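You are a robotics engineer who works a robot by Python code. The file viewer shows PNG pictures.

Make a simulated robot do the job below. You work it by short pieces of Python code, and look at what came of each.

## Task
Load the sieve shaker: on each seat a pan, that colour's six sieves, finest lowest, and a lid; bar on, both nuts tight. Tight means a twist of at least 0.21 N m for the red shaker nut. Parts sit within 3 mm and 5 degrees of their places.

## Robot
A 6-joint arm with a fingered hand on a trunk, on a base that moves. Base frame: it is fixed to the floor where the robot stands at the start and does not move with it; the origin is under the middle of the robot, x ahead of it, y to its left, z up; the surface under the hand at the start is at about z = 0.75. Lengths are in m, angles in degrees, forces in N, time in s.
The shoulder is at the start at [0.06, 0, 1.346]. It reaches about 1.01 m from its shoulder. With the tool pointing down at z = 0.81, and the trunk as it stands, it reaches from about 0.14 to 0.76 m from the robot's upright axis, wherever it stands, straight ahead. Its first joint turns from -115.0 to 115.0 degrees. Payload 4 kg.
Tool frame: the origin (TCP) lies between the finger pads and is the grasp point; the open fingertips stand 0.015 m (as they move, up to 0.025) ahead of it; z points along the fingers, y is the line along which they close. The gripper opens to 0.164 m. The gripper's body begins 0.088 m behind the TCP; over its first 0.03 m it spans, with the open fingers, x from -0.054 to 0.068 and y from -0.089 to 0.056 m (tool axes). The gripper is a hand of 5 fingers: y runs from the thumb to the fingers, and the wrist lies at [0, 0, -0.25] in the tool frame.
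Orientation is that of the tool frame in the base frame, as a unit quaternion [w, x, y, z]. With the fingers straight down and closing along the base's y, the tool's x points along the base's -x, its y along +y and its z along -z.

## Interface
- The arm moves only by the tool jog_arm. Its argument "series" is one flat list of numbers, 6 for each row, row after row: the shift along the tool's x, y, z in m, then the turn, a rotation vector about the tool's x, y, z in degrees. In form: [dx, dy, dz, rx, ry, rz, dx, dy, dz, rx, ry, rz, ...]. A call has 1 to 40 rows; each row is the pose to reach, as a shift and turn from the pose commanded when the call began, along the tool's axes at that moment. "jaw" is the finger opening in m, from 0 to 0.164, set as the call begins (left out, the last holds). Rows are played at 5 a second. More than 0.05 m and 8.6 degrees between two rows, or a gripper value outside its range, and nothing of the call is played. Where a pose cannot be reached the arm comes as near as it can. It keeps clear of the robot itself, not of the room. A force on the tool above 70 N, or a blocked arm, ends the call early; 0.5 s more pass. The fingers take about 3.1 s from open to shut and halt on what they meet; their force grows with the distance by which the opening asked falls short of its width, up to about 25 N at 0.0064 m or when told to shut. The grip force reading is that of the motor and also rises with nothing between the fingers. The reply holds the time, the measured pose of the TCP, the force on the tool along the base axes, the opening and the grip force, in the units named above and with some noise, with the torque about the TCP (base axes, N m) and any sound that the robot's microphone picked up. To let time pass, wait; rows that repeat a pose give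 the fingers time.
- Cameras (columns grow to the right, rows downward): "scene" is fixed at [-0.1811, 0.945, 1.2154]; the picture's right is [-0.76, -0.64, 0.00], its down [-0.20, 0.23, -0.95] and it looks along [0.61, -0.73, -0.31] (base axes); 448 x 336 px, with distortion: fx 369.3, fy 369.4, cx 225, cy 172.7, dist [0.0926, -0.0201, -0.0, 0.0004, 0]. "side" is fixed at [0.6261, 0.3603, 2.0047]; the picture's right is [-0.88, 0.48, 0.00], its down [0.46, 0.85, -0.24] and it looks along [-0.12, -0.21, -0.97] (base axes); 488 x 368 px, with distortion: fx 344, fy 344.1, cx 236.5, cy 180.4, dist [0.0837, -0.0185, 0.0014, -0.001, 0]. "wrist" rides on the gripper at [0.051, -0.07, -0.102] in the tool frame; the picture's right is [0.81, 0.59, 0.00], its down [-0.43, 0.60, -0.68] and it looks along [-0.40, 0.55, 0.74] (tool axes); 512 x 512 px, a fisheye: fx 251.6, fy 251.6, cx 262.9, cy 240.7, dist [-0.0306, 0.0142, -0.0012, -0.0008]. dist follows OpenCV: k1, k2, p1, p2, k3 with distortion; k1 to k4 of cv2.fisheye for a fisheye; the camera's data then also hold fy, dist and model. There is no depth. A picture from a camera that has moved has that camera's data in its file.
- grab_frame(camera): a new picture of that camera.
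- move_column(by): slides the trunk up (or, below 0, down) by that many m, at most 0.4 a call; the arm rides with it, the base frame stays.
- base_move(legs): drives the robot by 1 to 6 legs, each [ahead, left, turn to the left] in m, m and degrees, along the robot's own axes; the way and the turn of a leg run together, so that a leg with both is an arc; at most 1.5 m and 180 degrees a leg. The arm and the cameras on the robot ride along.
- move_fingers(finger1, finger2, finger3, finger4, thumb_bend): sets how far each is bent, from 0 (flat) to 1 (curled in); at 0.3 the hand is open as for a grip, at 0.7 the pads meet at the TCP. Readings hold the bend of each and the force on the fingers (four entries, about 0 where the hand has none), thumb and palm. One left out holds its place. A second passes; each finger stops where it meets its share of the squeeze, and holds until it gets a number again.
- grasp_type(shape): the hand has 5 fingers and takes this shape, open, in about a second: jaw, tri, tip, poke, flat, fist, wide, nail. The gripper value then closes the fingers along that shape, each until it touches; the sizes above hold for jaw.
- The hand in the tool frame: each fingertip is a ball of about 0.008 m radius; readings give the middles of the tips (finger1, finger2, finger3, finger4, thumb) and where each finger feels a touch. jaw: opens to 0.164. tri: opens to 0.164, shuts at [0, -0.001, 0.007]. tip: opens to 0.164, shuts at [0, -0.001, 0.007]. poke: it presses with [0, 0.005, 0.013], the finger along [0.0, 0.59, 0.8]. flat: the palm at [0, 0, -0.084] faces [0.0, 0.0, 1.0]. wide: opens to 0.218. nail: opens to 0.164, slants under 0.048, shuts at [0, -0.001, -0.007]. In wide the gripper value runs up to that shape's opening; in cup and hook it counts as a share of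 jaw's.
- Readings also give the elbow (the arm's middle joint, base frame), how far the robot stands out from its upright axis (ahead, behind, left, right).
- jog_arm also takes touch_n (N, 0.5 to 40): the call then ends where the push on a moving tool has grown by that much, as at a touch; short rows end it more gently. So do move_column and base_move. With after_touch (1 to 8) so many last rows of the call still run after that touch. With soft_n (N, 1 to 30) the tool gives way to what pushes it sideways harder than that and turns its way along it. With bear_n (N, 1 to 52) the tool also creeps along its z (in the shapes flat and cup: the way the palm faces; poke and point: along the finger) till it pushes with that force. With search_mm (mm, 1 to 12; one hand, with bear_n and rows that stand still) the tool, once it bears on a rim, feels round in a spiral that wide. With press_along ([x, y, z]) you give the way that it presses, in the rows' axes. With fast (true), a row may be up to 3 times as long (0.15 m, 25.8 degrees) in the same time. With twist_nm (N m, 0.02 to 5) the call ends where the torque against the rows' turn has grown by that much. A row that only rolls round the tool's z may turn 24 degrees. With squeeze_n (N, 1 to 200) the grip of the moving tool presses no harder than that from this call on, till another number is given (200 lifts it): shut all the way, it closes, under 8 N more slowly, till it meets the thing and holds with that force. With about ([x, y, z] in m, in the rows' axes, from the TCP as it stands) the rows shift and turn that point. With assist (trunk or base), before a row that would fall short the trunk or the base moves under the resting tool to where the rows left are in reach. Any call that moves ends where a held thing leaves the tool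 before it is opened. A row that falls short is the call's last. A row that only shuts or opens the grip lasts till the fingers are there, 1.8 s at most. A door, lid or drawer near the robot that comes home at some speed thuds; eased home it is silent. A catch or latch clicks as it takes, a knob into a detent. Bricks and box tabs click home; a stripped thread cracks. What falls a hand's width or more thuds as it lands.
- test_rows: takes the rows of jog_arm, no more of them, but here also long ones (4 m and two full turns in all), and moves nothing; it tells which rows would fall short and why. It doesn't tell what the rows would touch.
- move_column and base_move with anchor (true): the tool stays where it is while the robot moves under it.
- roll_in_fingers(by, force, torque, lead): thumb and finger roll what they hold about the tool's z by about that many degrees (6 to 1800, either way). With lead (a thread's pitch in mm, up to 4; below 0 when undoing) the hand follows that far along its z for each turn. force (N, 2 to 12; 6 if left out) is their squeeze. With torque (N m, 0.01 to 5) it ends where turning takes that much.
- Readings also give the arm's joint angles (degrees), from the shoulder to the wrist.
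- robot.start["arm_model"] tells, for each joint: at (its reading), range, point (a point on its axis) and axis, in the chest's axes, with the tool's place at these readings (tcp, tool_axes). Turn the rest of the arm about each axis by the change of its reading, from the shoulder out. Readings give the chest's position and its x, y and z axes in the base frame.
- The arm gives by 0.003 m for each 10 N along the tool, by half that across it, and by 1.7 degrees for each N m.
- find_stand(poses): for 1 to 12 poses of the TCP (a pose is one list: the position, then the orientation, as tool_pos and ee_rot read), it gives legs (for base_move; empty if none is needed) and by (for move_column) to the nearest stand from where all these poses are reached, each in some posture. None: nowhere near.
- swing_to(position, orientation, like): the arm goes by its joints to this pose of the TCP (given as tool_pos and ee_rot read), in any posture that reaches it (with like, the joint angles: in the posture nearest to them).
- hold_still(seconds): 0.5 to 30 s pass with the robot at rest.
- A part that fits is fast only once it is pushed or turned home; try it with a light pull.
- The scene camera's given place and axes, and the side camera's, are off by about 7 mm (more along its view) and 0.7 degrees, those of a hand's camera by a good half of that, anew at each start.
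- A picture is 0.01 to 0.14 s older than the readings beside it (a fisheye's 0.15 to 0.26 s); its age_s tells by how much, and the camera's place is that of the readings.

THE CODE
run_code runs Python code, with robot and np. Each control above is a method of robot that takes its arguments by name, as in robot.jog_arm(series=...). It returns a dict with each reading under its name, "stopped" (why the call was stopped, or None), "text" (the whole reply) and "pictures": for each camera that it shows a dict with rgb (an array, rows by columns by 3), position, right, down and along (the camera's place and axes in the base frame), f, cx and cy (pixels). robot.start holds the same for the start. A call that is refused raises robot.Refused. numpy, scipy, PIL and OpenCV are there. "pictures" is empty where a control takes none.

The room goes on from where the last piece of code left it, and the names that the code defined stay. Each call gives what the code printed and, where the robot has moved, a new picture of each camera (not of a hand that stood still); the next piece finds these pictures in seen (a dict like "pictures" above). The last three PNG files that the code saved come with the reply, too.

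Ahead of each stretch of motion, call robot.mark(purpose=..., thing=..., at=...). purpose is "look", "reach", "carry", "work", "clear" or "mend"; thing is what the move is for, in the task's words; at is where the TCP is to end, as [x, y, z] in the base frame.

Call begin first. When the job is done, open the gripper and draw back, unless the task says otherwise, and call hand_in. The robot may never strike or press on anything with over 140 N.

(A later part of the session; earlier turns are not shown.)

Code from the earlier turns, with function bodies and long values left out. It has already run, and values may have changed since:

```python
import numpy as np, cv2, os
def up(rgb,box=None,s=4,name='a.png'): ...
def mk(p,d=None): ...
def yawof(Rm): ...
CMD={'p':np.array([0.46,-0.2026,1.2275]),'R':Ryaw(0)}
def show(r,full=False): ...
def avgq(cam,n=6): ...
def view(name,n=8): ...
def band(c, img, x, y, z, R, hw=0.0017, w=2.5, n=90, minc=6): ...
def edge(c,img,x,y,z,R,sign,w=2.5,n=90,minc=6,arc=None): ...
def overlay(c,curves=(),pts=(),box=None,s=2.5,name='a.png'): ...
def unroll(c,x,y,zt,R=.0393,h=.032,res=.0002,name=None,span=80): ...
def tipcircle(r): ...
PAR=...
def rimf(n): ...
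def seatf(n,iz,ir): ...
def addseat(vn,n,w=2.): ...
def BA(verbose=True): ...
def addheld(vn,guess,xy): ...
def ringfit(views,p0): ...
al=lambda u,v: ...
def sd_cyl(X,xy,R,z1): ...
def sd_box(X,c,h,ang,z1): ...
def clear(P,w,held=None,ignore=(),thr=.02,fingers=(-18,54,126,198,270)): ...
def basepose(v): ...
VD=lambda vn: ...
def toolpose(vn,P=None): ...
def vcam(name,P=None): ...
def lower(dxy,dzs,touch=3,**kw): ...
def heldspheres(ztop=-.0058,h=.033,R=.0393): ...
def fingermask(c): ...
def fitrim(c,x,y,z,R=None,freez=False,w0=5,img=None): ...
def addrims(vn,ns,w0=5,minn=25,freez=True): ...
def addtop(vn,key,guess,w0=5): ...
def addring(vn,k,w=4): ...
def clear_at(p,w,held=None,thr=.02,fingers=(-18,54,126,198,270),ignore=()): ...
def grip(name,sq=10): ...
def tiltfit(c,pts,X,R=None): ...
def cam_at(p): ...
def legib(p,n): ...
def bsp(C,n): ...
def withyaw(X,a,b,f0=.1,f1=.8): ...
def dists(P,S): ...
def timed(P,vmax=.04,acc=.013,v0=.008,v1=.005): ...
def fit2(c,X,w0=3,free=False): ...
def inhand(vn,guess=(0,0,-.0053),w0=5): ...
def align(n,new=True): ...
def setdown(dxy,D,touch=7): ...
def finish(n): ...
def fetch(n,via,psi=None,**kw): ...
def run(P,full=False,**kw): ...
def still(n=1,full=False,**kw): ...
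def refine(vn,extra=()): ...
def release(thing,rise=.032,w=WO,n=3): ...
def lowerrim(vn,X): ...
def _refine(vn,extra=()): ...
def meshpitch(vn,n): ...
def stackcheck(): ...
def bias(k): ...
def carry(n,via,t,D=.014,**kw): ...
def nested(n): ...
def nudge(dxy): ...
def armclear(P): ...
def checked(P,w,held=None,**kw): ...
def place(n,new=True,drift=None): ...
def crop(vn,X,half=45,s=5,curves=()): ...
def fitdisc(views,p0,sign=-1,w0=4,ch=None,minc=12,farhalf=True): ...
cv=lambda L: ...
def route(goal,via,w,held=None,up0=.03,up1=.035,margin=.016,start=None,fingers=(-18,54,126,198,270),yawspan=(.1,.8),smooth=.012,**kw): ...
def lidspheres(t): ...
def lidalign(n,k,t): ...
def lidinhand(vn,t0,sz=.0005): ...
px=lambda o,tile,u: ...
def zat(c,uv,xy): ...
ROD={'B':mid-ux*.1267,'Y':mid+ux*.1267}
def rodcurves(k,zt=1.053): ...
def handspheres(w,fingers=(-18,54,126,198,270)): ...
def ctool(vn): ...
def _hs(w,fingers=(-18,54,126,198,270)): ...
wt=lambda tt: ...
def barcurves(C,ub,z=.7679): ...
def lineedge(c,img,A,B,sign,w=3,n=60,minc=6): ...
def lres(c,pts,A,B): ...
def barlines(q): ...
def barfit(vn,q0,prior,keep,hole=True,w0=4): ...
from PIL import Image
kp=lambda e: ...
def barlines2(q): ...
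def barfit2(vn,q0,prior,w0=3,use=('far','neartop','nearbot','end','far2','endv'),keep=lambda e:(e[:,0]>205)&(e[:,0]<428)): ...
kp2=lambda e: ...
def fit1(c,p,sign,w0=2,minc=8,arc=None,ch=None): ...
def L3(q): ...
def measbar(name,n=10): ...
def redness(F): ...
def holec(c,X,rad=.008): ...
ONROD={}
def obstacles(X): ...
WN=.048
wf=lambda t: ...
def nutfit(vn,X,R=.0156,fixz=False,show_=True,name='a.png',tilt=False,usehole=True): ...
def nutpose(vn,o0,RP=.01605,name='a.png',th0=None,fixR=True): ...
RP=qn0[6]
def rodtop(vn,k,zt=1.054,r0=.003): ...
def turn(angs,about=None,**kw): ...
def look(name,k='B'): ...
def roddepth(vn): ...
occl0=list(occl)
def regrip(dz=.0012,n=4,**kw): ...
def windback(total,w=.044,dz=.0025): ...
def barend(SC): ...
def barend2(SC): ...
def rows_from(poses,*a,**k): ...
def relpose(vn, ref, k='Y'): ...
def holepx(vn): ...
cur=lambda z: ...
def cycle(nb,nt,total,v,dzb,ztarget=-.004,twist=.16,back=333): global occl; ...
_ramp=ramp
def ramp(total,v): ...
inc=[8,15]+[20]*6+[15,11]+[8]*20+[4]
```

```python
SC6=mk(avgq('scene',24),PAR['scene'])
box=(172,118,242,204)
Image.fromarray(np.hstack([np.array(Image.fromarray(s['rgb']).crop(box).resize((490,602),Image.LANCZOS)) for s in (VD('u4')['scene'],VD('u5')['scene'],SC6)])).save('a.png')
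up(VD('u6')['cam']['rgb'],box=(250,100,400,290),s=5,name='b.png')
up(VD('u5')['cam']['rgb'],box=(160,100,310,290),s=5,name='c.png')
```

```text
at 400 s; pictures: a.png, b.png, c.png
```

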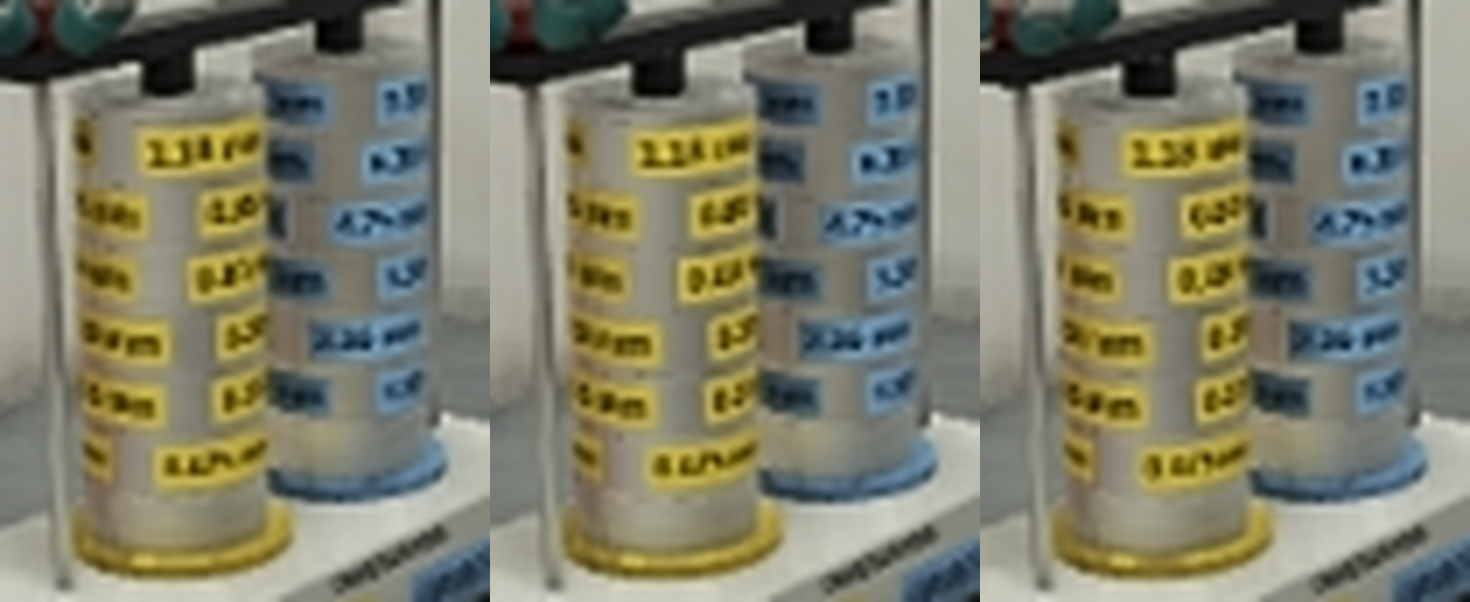

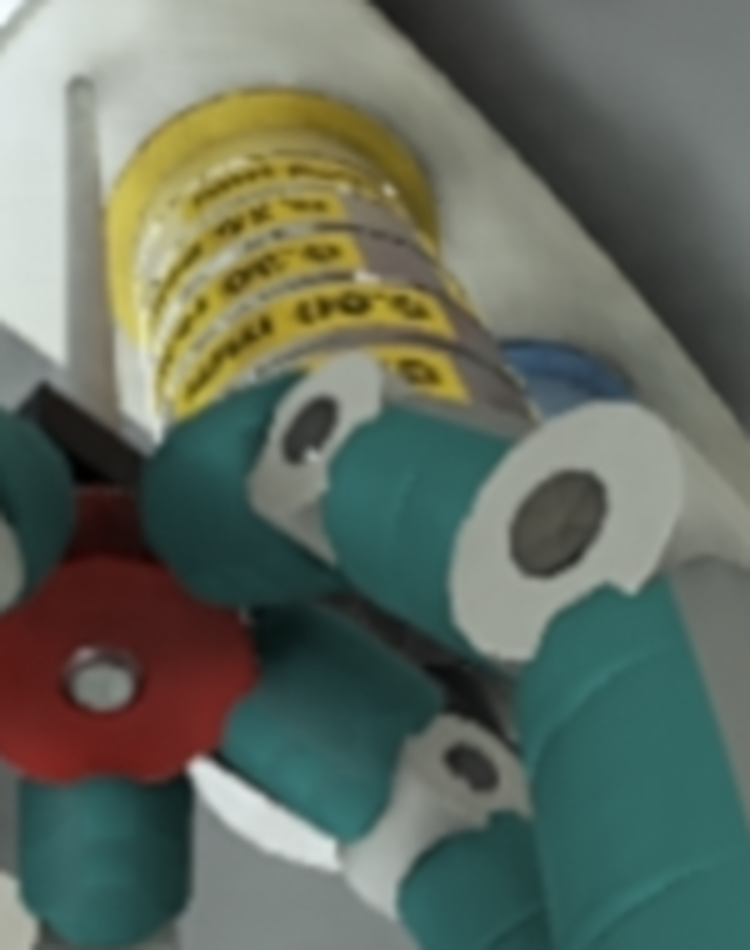

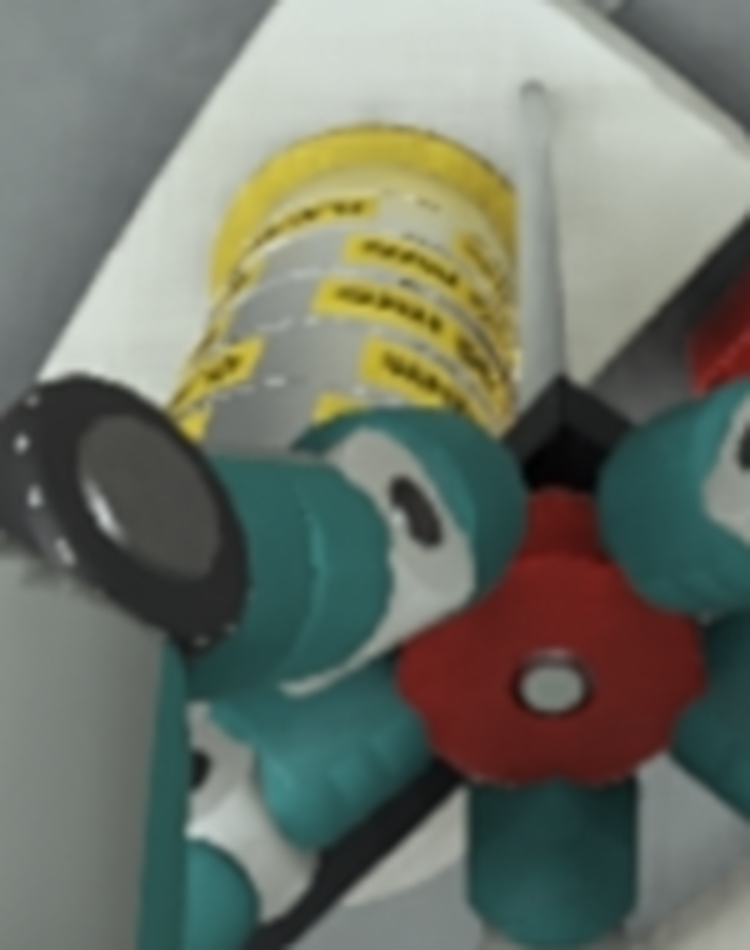

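```python
g=robot.grab_frame(camera='scene'); print(list(g.keys()))
r=turn(np.cumsum([2.,3,3,3,3,3,3,3,2]),about=[0,-.0003,0],bear_n=2.5,twist_nm=.13)
Ms=[]
for i in range(10):
    g=robot.grab_frame(camera='scene')
    if 'moment' in g: Ms.append(g['moment'])
print(Ms)
look('u7'); print(barend2(VD('u7')['scene']))
```

```text
['stopped', 'text', 'taken', 'pictures']
t 401.1 stop stopped in row 3: the torque grew by the amount asked; the commanded pose is now the measured one p [0.5435, 0.2703, 1.0472] yaw 166.22 tilt [-0.3   0.38] F [-0.9, -2.5, 0.6] M [-0.02, -0.05, 0.34] w 0.0279 g 21.3
finger forces: [21.4, 20.3, 16.0, 21.8, 23.3, 0.0]
fingertips: [[0.0195, -0.0081, 0.0065], [0.0126, 0.0151, 0.007], [-0.0092, 0.0162, 0.0063], [-0.0186, -0.0073, 0.0059], [0.0, -0.0211, 0.0064]]
touch: [[0.0155, -0.0075, 0.0063], [0.0091, 0.0121, 0.0056], [-0.0078, 0.0118, 0.0066], [-0.0154, -0.0058, 0.0061], [-0.0004, -0.0154, 0.0054]]
joint angles: [-18.9, 16.7, 0.0, 127.8, -0.3, 35.9, 122.9]
joints allow a turn about the tool's z of: [50.0, -290.0]
stopped in row 3: the torque grew by the amount asked; the commanded pose is now the measured one
   turned 2.9 moved [-0.3  0.3  0.2]
[]
u7 top in tool [ 1.15 -1.28 -5.9 ] tilt [0.8 0.3] +- [0.5 0.4] th 3.2 R [16.12  4.58] cost 0.51 53 bottom in tool [ 1.24 -1.52 11.1 ]
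   nut top world [0.545  0.2718 1.0534]
[-0.83, -2.2, -0.36, -0.19]
at 401 s; pictures: scene, wrist, side, a.png, b.png
```

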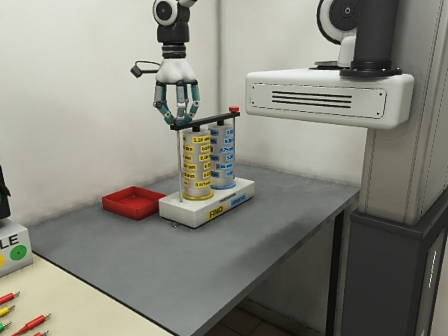

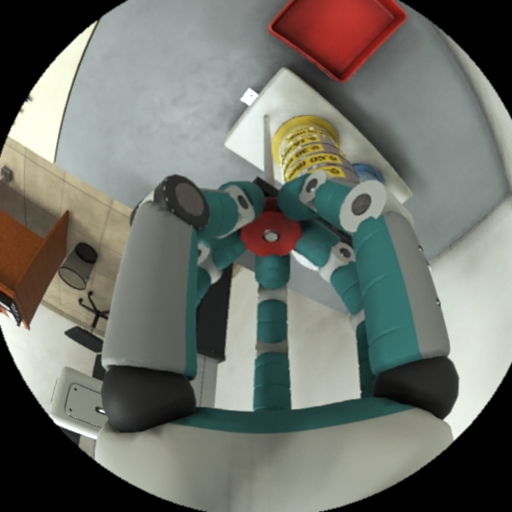

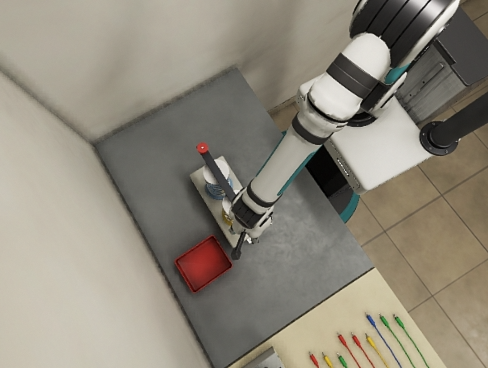

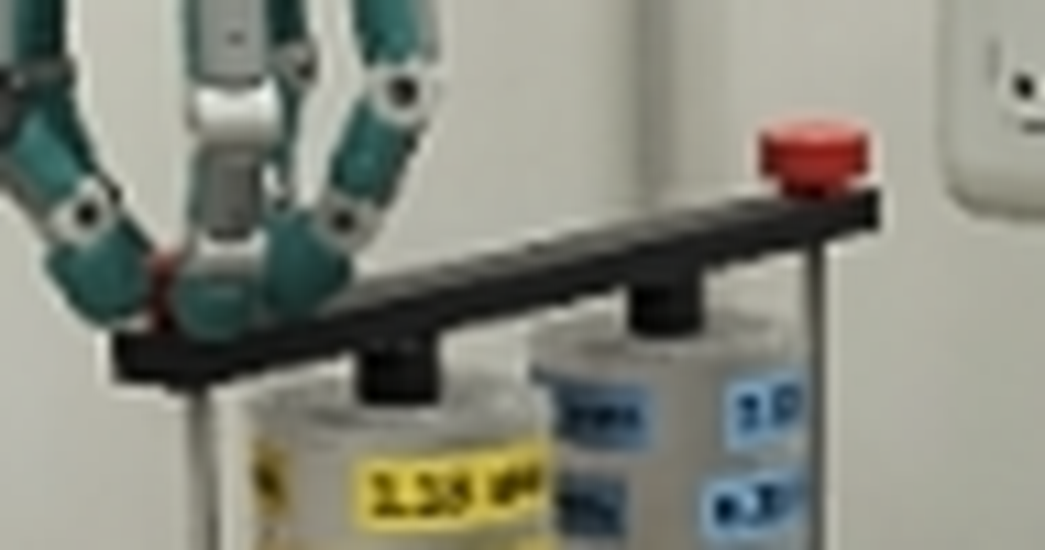

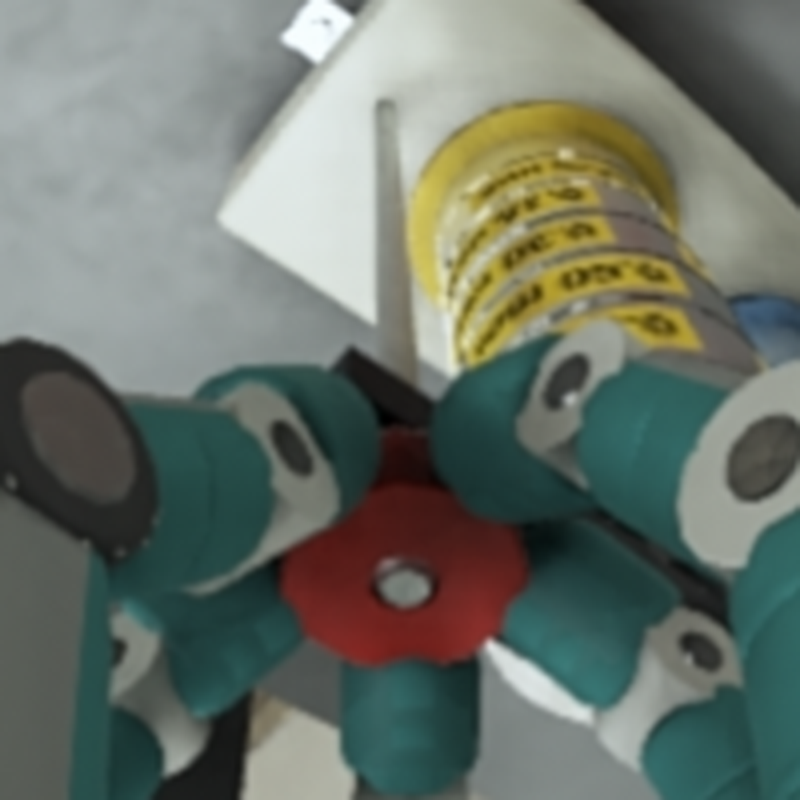

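```python
x,y,z=CMD['p']; psi=yawof(CMD['R'])
robot.mark(purpose='clear',thing='second red nut',at=[float(x),float(y),float(z+.028)])
r=run(np.array([[x,y,z,psi],[x,y,z+.003,psi],[x,y,z+.013,psi+5],[x,y,z+.023,psi+13],[x,y,z+.028,psi+21]]),jaw=WN)
assert r['stopped'] is None and r['width']>.044
ONROD['Y']=1.0535
view('relNut2',6); SCr=mk(avgq('scene',16),PAR['scene']); print(barend2(SCr)); overlay(SCr,[],box=(160,95,255,145),s=11,name='c.png')
psi0=yawof(CMD['R']); j=r['joint angles']; print(j)
dpsi=(j[-1]+j[0]-17.1)+167; print(dpsi)
G=[ROD['B'][0]-.0005,ROD['B'][1],1.0512,psi0+dpsi]
P=route(G,[[.548,.2,1.095],[.554,.08,1.095]],WN,up0=.006,up1=.026,margin=.02,yawspan=(-.12,1.03),vmax=.0485,v1=.003,v0=.02,acc=.016)
P[:,3]+=(G[3]-P[-1,3])*np.linspace(0,1,len(P)+1)[1:]
print(P.round(3)); cl=clear(P,WN,thr=.035); print(cl); checked(P,WN,ok=('hand:barOn',))
```

```text
t 404.1 stop None p [0.5442, 0.2688, 1.0747] yaw -173.23 tilt [-0.35  0.09] F [-0.1, 0.1, 0.1] M [0.06, -0.02, -0.01] w 0.049 g 0.2
   off aim mm [ 0.7 -1.5 -0.5]
[-0.83, -2.05, -0.4, -0.23]
[-18.8, 13.1, 0.0, 127.5, -0.4, 39.6, 102.5]
233.6
route 0.32 m [[0.546, 0.235, 1.138], [0.556, 0.073, 1.137]]
[[   0.544    0.266    1.086 -160.851]
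 [   0.544    0.259    1.099 -153.346]
 [   0.545    0.249    1.11  -144.99 ]
 [   0.546    0.239    1.117 -136.634]
 [   0.546    0.23     1.123 -128.277]
 [   0.547    0.22     1.126 -119.921]
 [   0.547    0.21     1.129 -111.564]
 [   0.548    0.201    1.131 -103.208]
 [   0.548    0.191    1.133  -94.852]
 [   0.549    0.182    1.134  -86.495]
 [   0.55     0.173    1.135  -78.139]
 [   0.55     0.164    1.135  -69.782]
 [   0.551    0.156    1.135  -61.426]
 [   0.551    0.147    1.135  -53.069]
 [   0.552    0.138    1.135  -44.713]
 [   0.552    0.129    1.134  -36.357]
 [   0.553    0.12     1.134  -28.   ]
 [   0.553    0.111    1.132  -19.644]
 [   0.554    0.102    1.131  -11.287]
 [   0.554    0.093    1.129   -2.931]
 [   0.554    0.083    1.127    5.425]
 [   0.555    0.073    1.123   13.782]
 [   0.555    0.063    1.119   22.138]
 [   0.556    0.053    1.113   30.495]
 [   0.556    0.042    1.105   38.851]
 [   0.556    0.031    1.094   47.207]
 [   0.556    0.022    1.079   54.565]
 [   0.556    0.019    1.062   59.208]
 [   0.557    0.018    1.051   60.819]]
{'hand:rodB': (17.9, 27.8), 'hand:rodY': (20.4, 0.0), 'hand:stackB': (26.3, 29.0), 'hand:knobB': (28.4, 29.0), 'hand:barOn': (-2.3, 29.0), 'hand:nutB': (7.0, 28.0), 'hand:nutY': (11.9, 0.0)}
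rows 29 J4 126..128 J6 36..48 J7 -168..89 err 0.0002 {'hand:barOn': (-2.3, 29.0), 'hand:nutB': (7.0, 28.0), 'hand:nutY': (11.9, 0.0)}
forearm 0.187
at 404 s; pictures: scene, wrist, side, c.png
```

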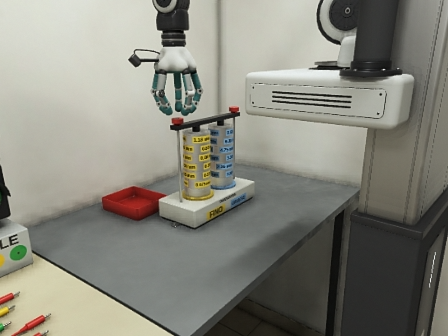

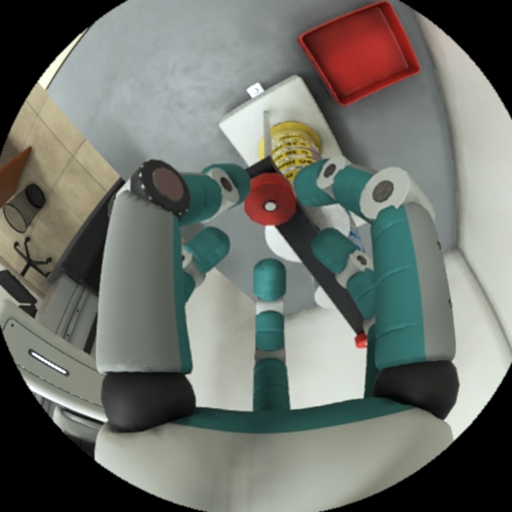

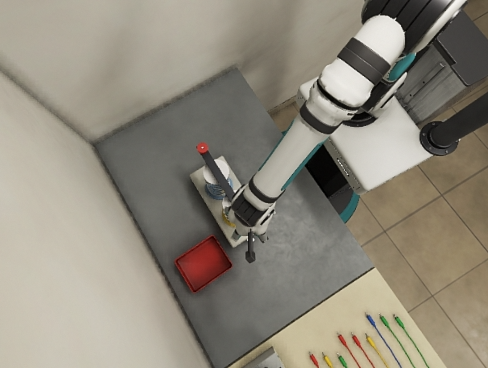

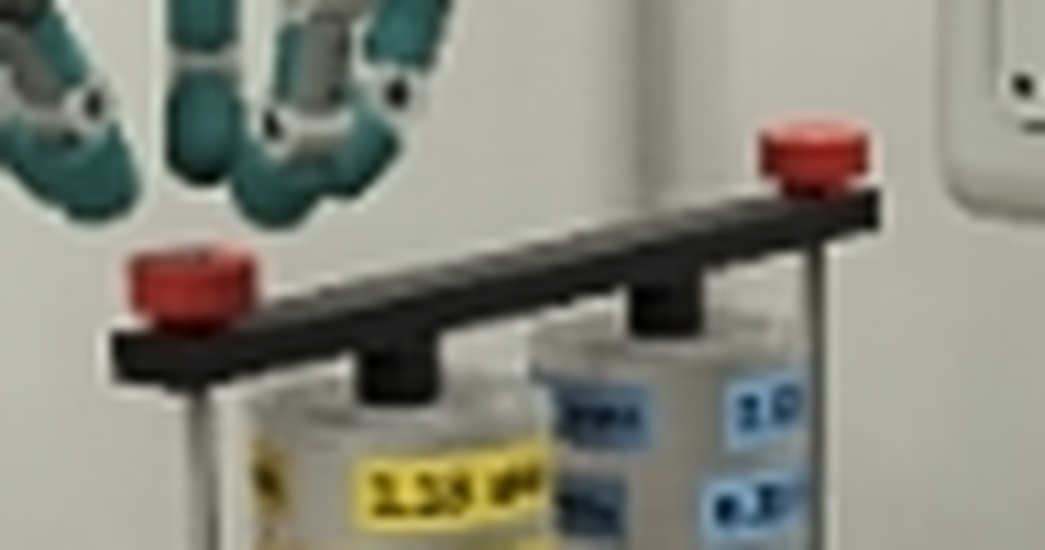

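```python
S0=CMD['p'].copy(); Gp=np.array(G[:3])
X=bsp(np.array([S0,S0+[0,-.01,.008],[.547,.21,1.088],[.554,.07,1.09],Gp+[0,.002,.04],Gp+[0,0,.018],Gp]),400)
s=np.r_[0,np.cumsum(np.linalg.norm(np.diff(X,axis=0),axis=1))]
n=30; w=np.minimum(1,np.minimum((np.arange(n)+.7)/3,(n-np.arange(n)-.3)/4)); u=np.cumsum(w)/w.sum()*s[-1]
inc=np.r_[6.,np.full(n-3,1.),3.,1.]; inc[1:-2]=(dpsi-10)/(n-3); print(inc[1])
P=np.c_[np.array([np.interp(u,s,X[:,k]) for k in range(3)]).T,psi0+np.cumsum(inc)]
print(P.round(3)[[0,1,2,3,14,-6,-5,-4,-3,-2,-1]]); cl=clear(P,WN,thr=.035); print(cl); checked(P,WN,ok=('hand:barOn',))
assert cl['hand:nutB'][0]>5.5 and cl['hand:nutY'][0]>9
robot.mark(purpose='reach',thing='first red nut',at=[float(v) for v in Gp])
r=run(P); print(r['joint angles'],r['finger forces'])
occl=[]; view('d1',8); q,C,R_=nutpose('d1',np.array([0,0,-.004]),RP); occl=occl0
```

```text
8.281481481481482
[[   0.544    0.268    1.076 -166.781]
 [   0.544    0.262    1.079 -158.5  ]
 [   0.544    0.253    1.082 -150.218]
 [   0.545    0.243    1.084 -141.937]
 [   0.551    0.128    1.089  -50.84 ]
 [   0.556    0.025    1.083   31.974]
 [   0.556    0.02     1.074   40.256]
 [   0.556    0.019    1.065   48.537]
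 [   0.557    0.018    1.057   56.819]
 [   0.557    0.018    1.053   59.819]
 [   0.557    0.018    1.051   60.819]]
{'hand:rodB': (18.0, 27.5), 'hand:rodY': (16.1, 2.9), 'hand:stackB': (26.3, 30.0), 'hand:knobB': (28.4, 30.0), 'hand:barOn': (-2.3, 30.0), 'hand:nutB': (7.0, 27.5), 'hand:nutY': (11.4, 1.6)}
rows 30 J4 126..130 J6 36..42 J7 -168..95 err 0.0002 {'hand:barOn': (-2.3, 30.0), 'hand:nutB': (7.0, 27.5), 'hand:nutY': (11.4, 1.6)}
forearm 0.187
t 410.4 stop None p [0.5555, 0.0186, 1.0514] yaw 60.67 tilt [0.02 0.41] F [0.0, -0.1, -0.8] M [0.0, 0.01, -0.03] w 0.049 g 0.0
   off aim mm [-1.   0.2  0.2]
[17.0, 17.2, 0.0, 126.3, 0.0, 36.8, -167.7] [0.0, 0.0, 0.0, 0.0, 0.1, 0.0]
d1 top in tool [ 0.29 -1.1  -1.32] tilt [ 0.8 -1.3] +- [0.3 0.3] th 20.2 R [16.12  4.57] cost 0.27 100 bottom in tool [-0.1  -1.34 15.67]
at 410 s; pictures: scene, wrist, side, a.png
```

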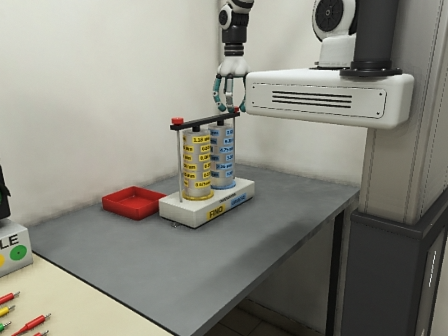

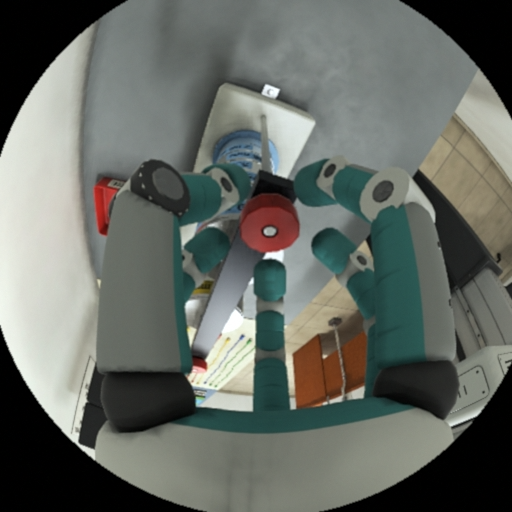

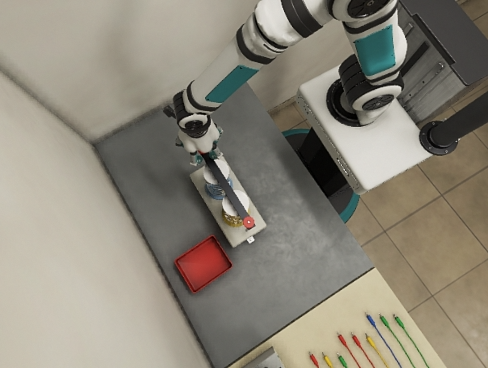

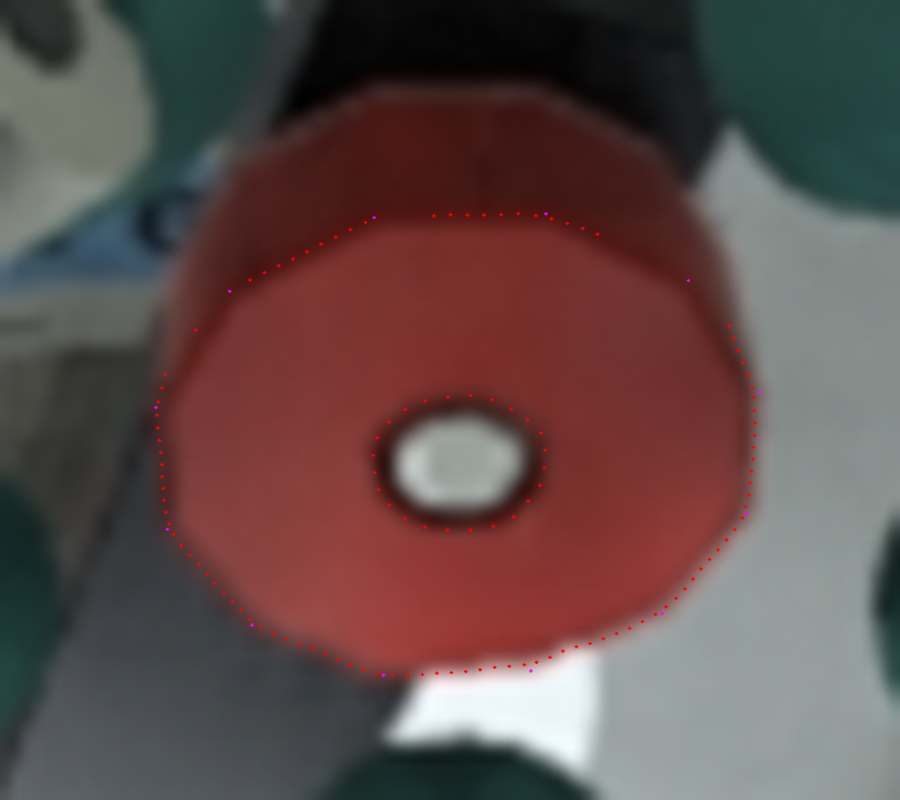

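```python
r=robot.jog_arm(series=[0.,-.0005,.0018,0.,0.,0.]*4,jaw=0); show(r); print(r['finger forces'])
robot.mark(purpose='work',thing='first red nut',at=[float(ROD['B'][0]),float(ROD['B'][1]),1.048])
r=turn(np.cumsum([3.,6.]+[8.]*12+[6.]*8+[5.]*18),about=[0,-.0003,0],bear_n=2.5,twist_nm=.28)
look('v1'); print(barend2(VD('v1')['scene']))
```

```text
t 411.7 stop None p [0.5548, 0.019, 1.05] yaw 60.41 tilt [0.08 0.31] F [0.8, 1.1, 0.0] M [0.02, -0.01, 0.0] w 0.0275 g 15.9
[8.0, 8.0, 7.9, 7.9, 8.8, 0.0]
t 419.9 stop stopped in row 26: the torque grew by the amount asked; the commanded pose is now the measured one p [0.5585, 0.0178, 1.0484] yaw -106.26 tilt [-0.28 -0.21] F [0.9, 1.9, 0.0] M [0.04, 0.0, 0.41] w 0.0284 g 22.3
finger forces: [23.7, 17.5, 22.4, 20.9, 20.8, 0.1]
fingertips: [[0.0179, -0.0087, 0.0063], [0.013, 0.014, 0.0066], [-0.0086, 0.0166, 0.0048], [-0.0201, -0.0044, 0.0063], [0.0007, -0.0212, 0.0072]]
touch: [[0.014, -0.0065, 0.0059], [0.0111, 0.0091, 0.0056], [-0.0074, 0.0118, 0.0051], [-0.0149, -0.0043, 0.0057], [-0.0002, -0.017, 0.0056]]
joint angles: [17.0, 17.7, 0.0, 126.2, -0.2, 35.8, -0.6]
joints allow a turn about the tool's z of: [170.0, -170.0]
stopped in row 26: the torque grew by the amount asked; the commanded pose is now the measured one
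   turned 167.2 moved [ 3.7 -1.2 -1.6]
v1 top in tool [ 0.25 -1.65 -6.76] tilt [2.8 2.9] +- [0.5 0.5] th 33.2 R [16.12  4.51] cost 0.47 41 bottom in tool [ 1.1  -2.48 10.2 ]
   nut top world [0.5569 0.0193 1.0553]
[-0.86, -2.16, -0.72, -1.21]
at 420 s; pictures: scene, wrist, side, a.png, b.png
```

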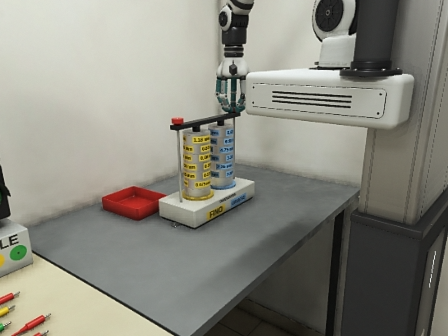

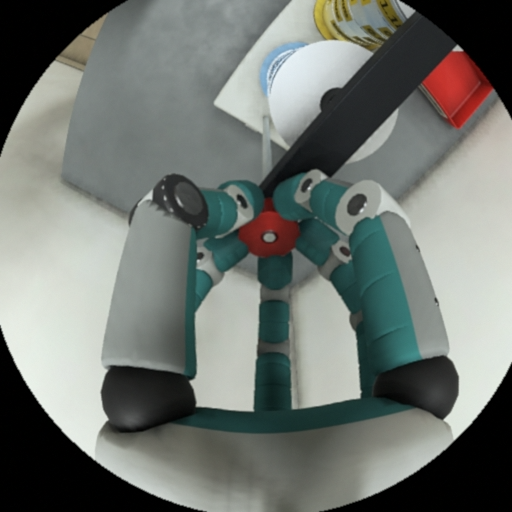

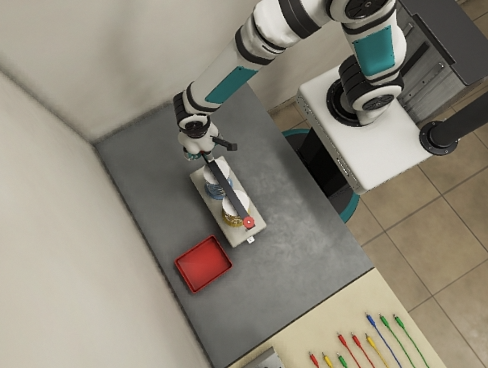

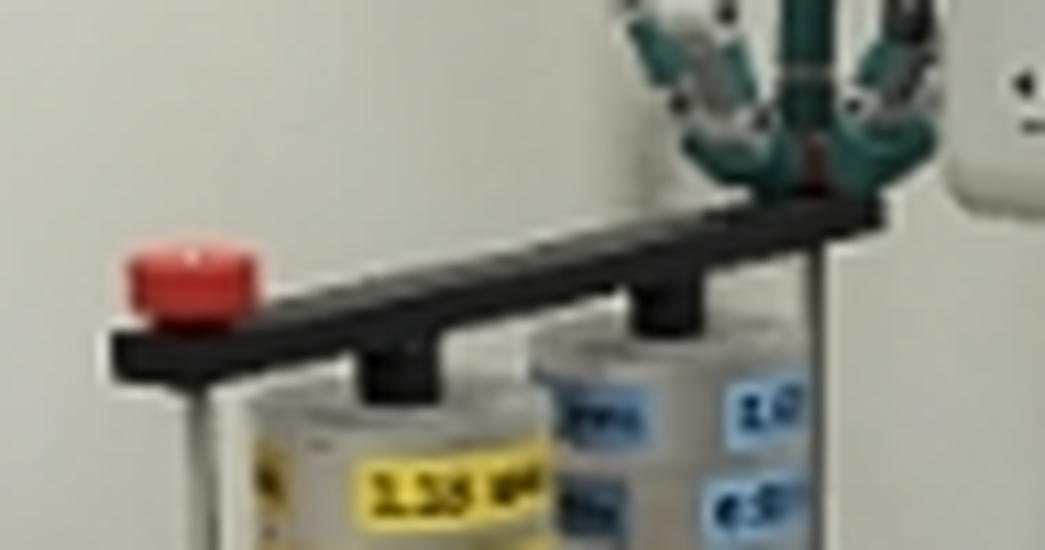

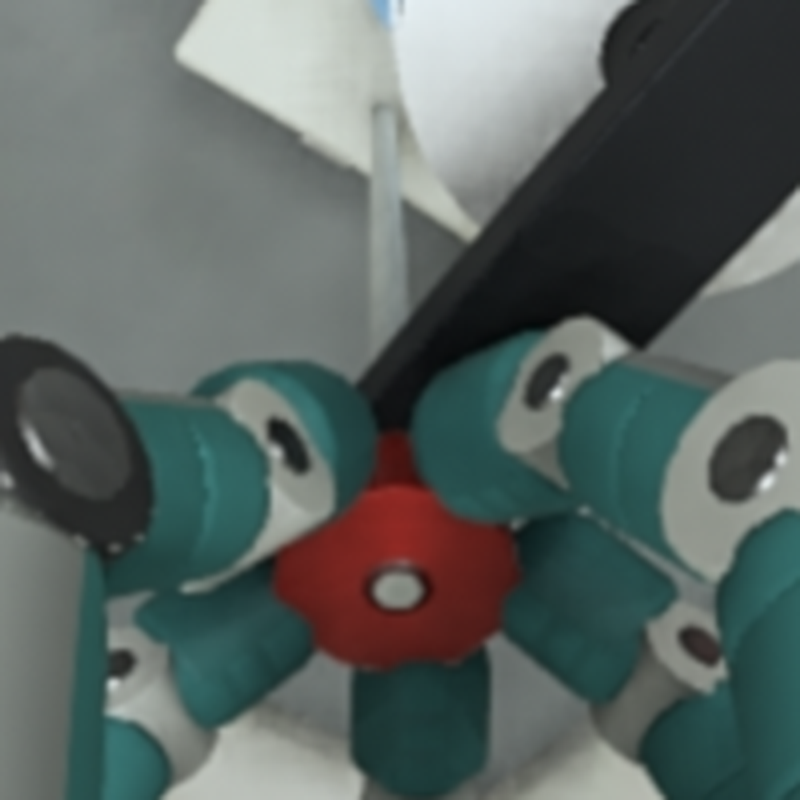

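```python
r=turn(np.cumsum([1.5]*10),about=[0,-.0003,0],bear_n=2,twist_nm=.08)
look('v2'); print(barend2(VD('v2')['scene']))
Image.fromarray(np.hstack([np.array(Image.fromarray(VD(vn)['cam']['rgb']).crop((235,200,305,270)).resize((490,490),Image.BICUBIC)) for vn in('u7','v1','v2')])).save('c.png')
```

```text
t 420.7 stop stopped in row 2: the torque grew by the amount asked; the commanded pose is now the measured one p [0.5587, 0.018, 1.0484] yaw -105.69 tilt [-0.25 -0.05] F [0.2, 1.0, 0.5] M [-0.02, 0.02, 0.62] w 0.0287 g 21.8
finger forces: [23.9, 16.7, 24.5, 21.7, 21.7, 0.0]
fingertips: [[0.0183, -0.0082, 0.0056], [0.0115, 0.013, 0.0059], [-0.0105, 0.0164, 0.0055], [-0.0201, -0.0044, 0.0063], [0.0007, -0.0212, 0.0072]]
touch: [[0.0145, -0.0059, 0.0061], [0.0104, 0.009, 0.0066], [-0.0088, 0.0124, 0.0046], [-0.0148, -0.0036, 0.0056], [-0.0004, -0.0172, 0.0065]]
joint angles: [16.9, 17.8, 0.0, 126.1, -0.3, 36.0, -1.1]
joints allow a turn about the tool's z of: [170.0, -170.0]
stopped in row 2: the torque grew by the amount asked; the commanded pose is now the measured one
   turned -0.5 moved [0.2 0.2 0. ]
v2 top in tool [-0.14 -1.53 -5.88] tilt [0.4 1.4] +- [0.4 0.4] th 5.4 R [16.12  4.44] cost 0.59 47 bottom in tool [ 0.26 -1.63 11.12]
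   nut top world [0.5569 0.0185 1.0541]
[-0.88, -2.17, -0.72, -1.21]
at 421 s; pictures: scene, wrist, side, a.png, b.png, c.png
```

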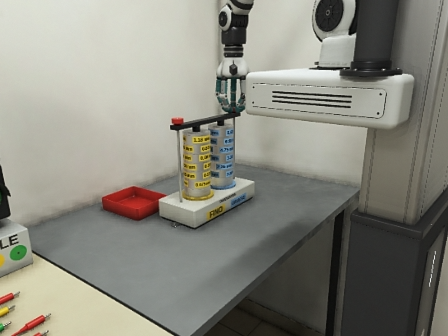

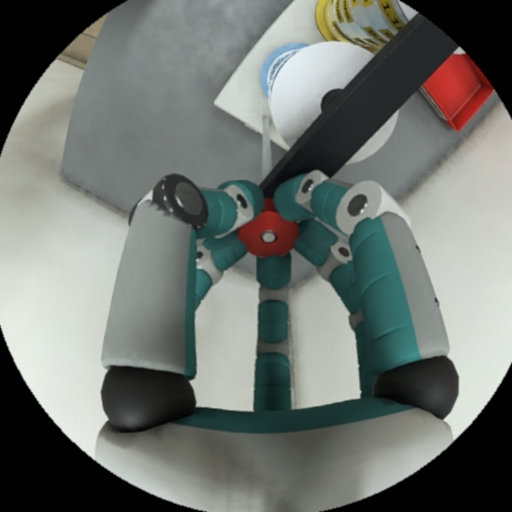

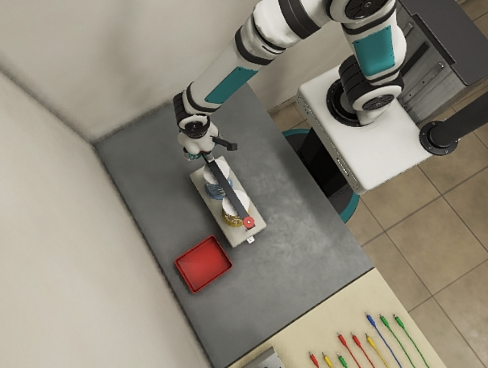

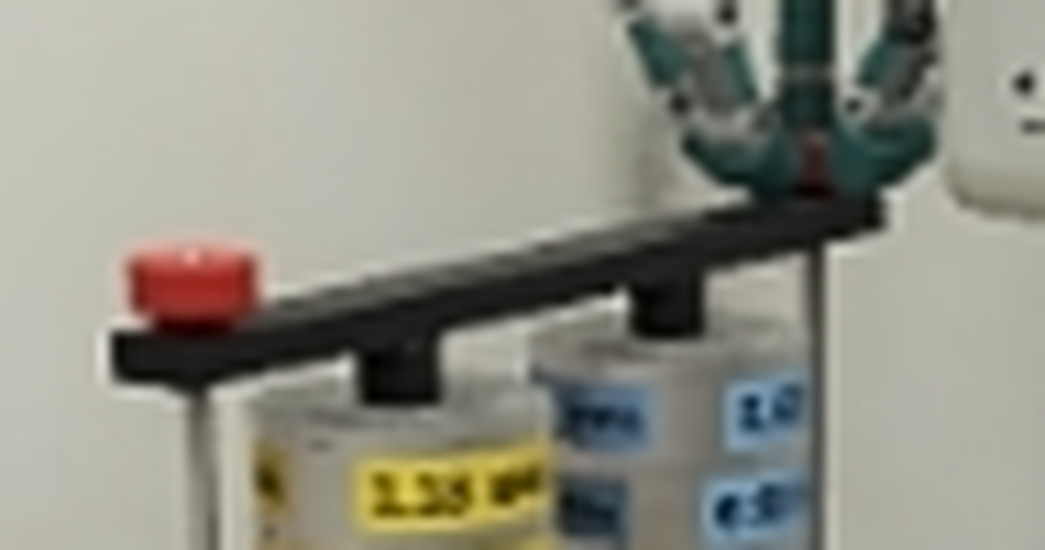

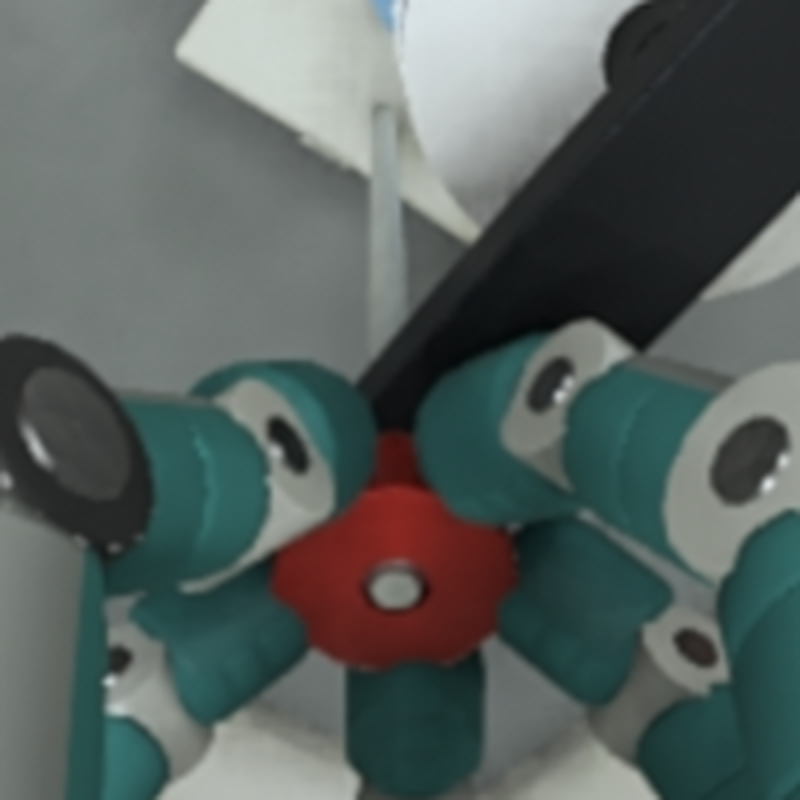

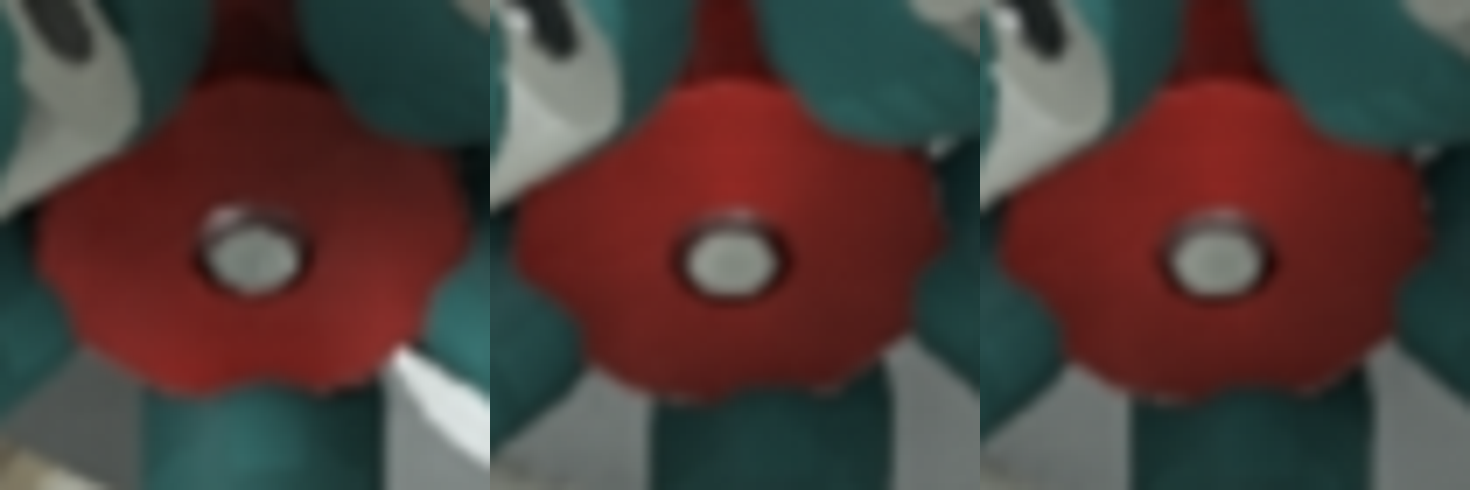

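```python
x,y,z=CMD['p']; psi=yawof(CMD['R'])
robot.mark(purpose='clear',thing='first red nut',at=[float(x),float(y),float(z+.026)])
r=run(np.array([[x,y,z,psi],[x,y,z+.003,psi],[x-.0005,y,z+.013,psi],[x-.001,y,z+.022,psi],[x-.001,y,z+.026,psi]]),jaw=WN)
assert r['stopped'] is None and r['width']>.044
ONROD['B']=1.0538
view('relNut1b',6); SCr=mk(avgq('scene',16),PAR['scene']); print(barend2(SCr)); overlay(SCr,[],box=(160,95,255,145),s=11,name='c.png')
S0=CMD['p'].copy(); Gp=np.array([ROD['Y'][0]-.0005,ROD['Y'][1]-.0003,1.049]); psi=yawof(CMD['R'])
X=bsp(np.array([S0,S0+[0,.01,.008],[.554,.08,1.088],[.547,.22,1.09],Gp+[0,-.002,.042],Gp+[0,0,.018],Gp]),400)
P=timed(np.c_[X,np.full(len(X),psi)],vmax=.04,acc=.011,v1=.003)
print(P.round(3)); cl=clear(P,WN,thr=.035); print(cl); checked(P,WN,ok=('hand:barOn',))
assert cl['hand:nutY'][0]>5 and cl['hand:nutB'][0]>8
robot.mark(purpose='reach',thing='second red nut',at=[float(v) for v in Gp])
r=run(P); print(r['joint angles'],r['finger forces'])
occl=[]; view('d2',8); q,C,R_=nutpose('d2',np.array([0,0,-.003]),RP); occl=occl0
```

```text
t 423.2 stop None p [0.5576, 0.0184, 1.0733] yaw -106.58 tilt [-0.16  0.02] F [-0.2, 0.6, -0.4] M [0.01, 0.01, 0.02] w 0.0486 g 0.0
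   off aim mm [-0.1  0.4 -1.1]
[-0.97, -2.09, -0.82, -1.17]
[[   0.557    0.03     1.079 -105.687]
 [   0.556    0.052    1.084 -105.687]
 [   0.554    0.085    1.087 -105.687]
 [   0.552    0.124    1.088 -105.687]
 [   0.55     0.162    1.089 -105.687]
 [   0.548    0.2      1.09  -105.687]
 [   0.546    0.234    1.09  -105.687]
 [   0.544    0.258    1.087 -105.687]
 [   0.544    0.269    1.075 -105.687]
 [   0.543    0.271    1.057 -105.687]
 [   0.543    0.271    1.049 -105.687]]
{'hand:rodB': (16.2, 1.5), 'hand:rodY': (17.4, 9.5), 'hand:stackY': (25.1, 11.0), 'hand:knobY': (32.5, 11.0), 'hand:barOn': (-1.3, 11.0), 'hand:nutB': (11.0, 0.6), 'hand:nutY': (6.5, 9.7)}
rows 11 J4 126..130 J6 36..41 J7 0..35 err 0.0001 {'hand:barOn': (-1.3, 11.0), 'hand:nutB': (11.0, 0.6), 'hand:nutY': (6.5, 9.7)}
forearm 0.185
t 425.7 stop None p [0.5463, 0.2724, 1.0494] yaw -106.58 tilt [-0.32  0.05] F [-0.1, 0.0, 0.3] M [-0.03, 0.01, 0.01] w 0.0486 g 0.0
   off aim mm [2.8 1.2 0.4]
[-19.0, 16.8, 0.0, 127.5, -0.4, 35.7, 35.9] [0.0, 0.0, 0.0, 0.0, 0.0, 0.1]
d2 top in tool [-0.35 -3.13 -3.49] tilt [ 1.  -0.8] +- [0.3 0.3] th 0.1 R [16.12  4.05] cost 0.38 115 bottom in tool [-0.6  -3.43 13.51]
at 426 s; pictures: scene, wrist, side, c.png, a.png
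```

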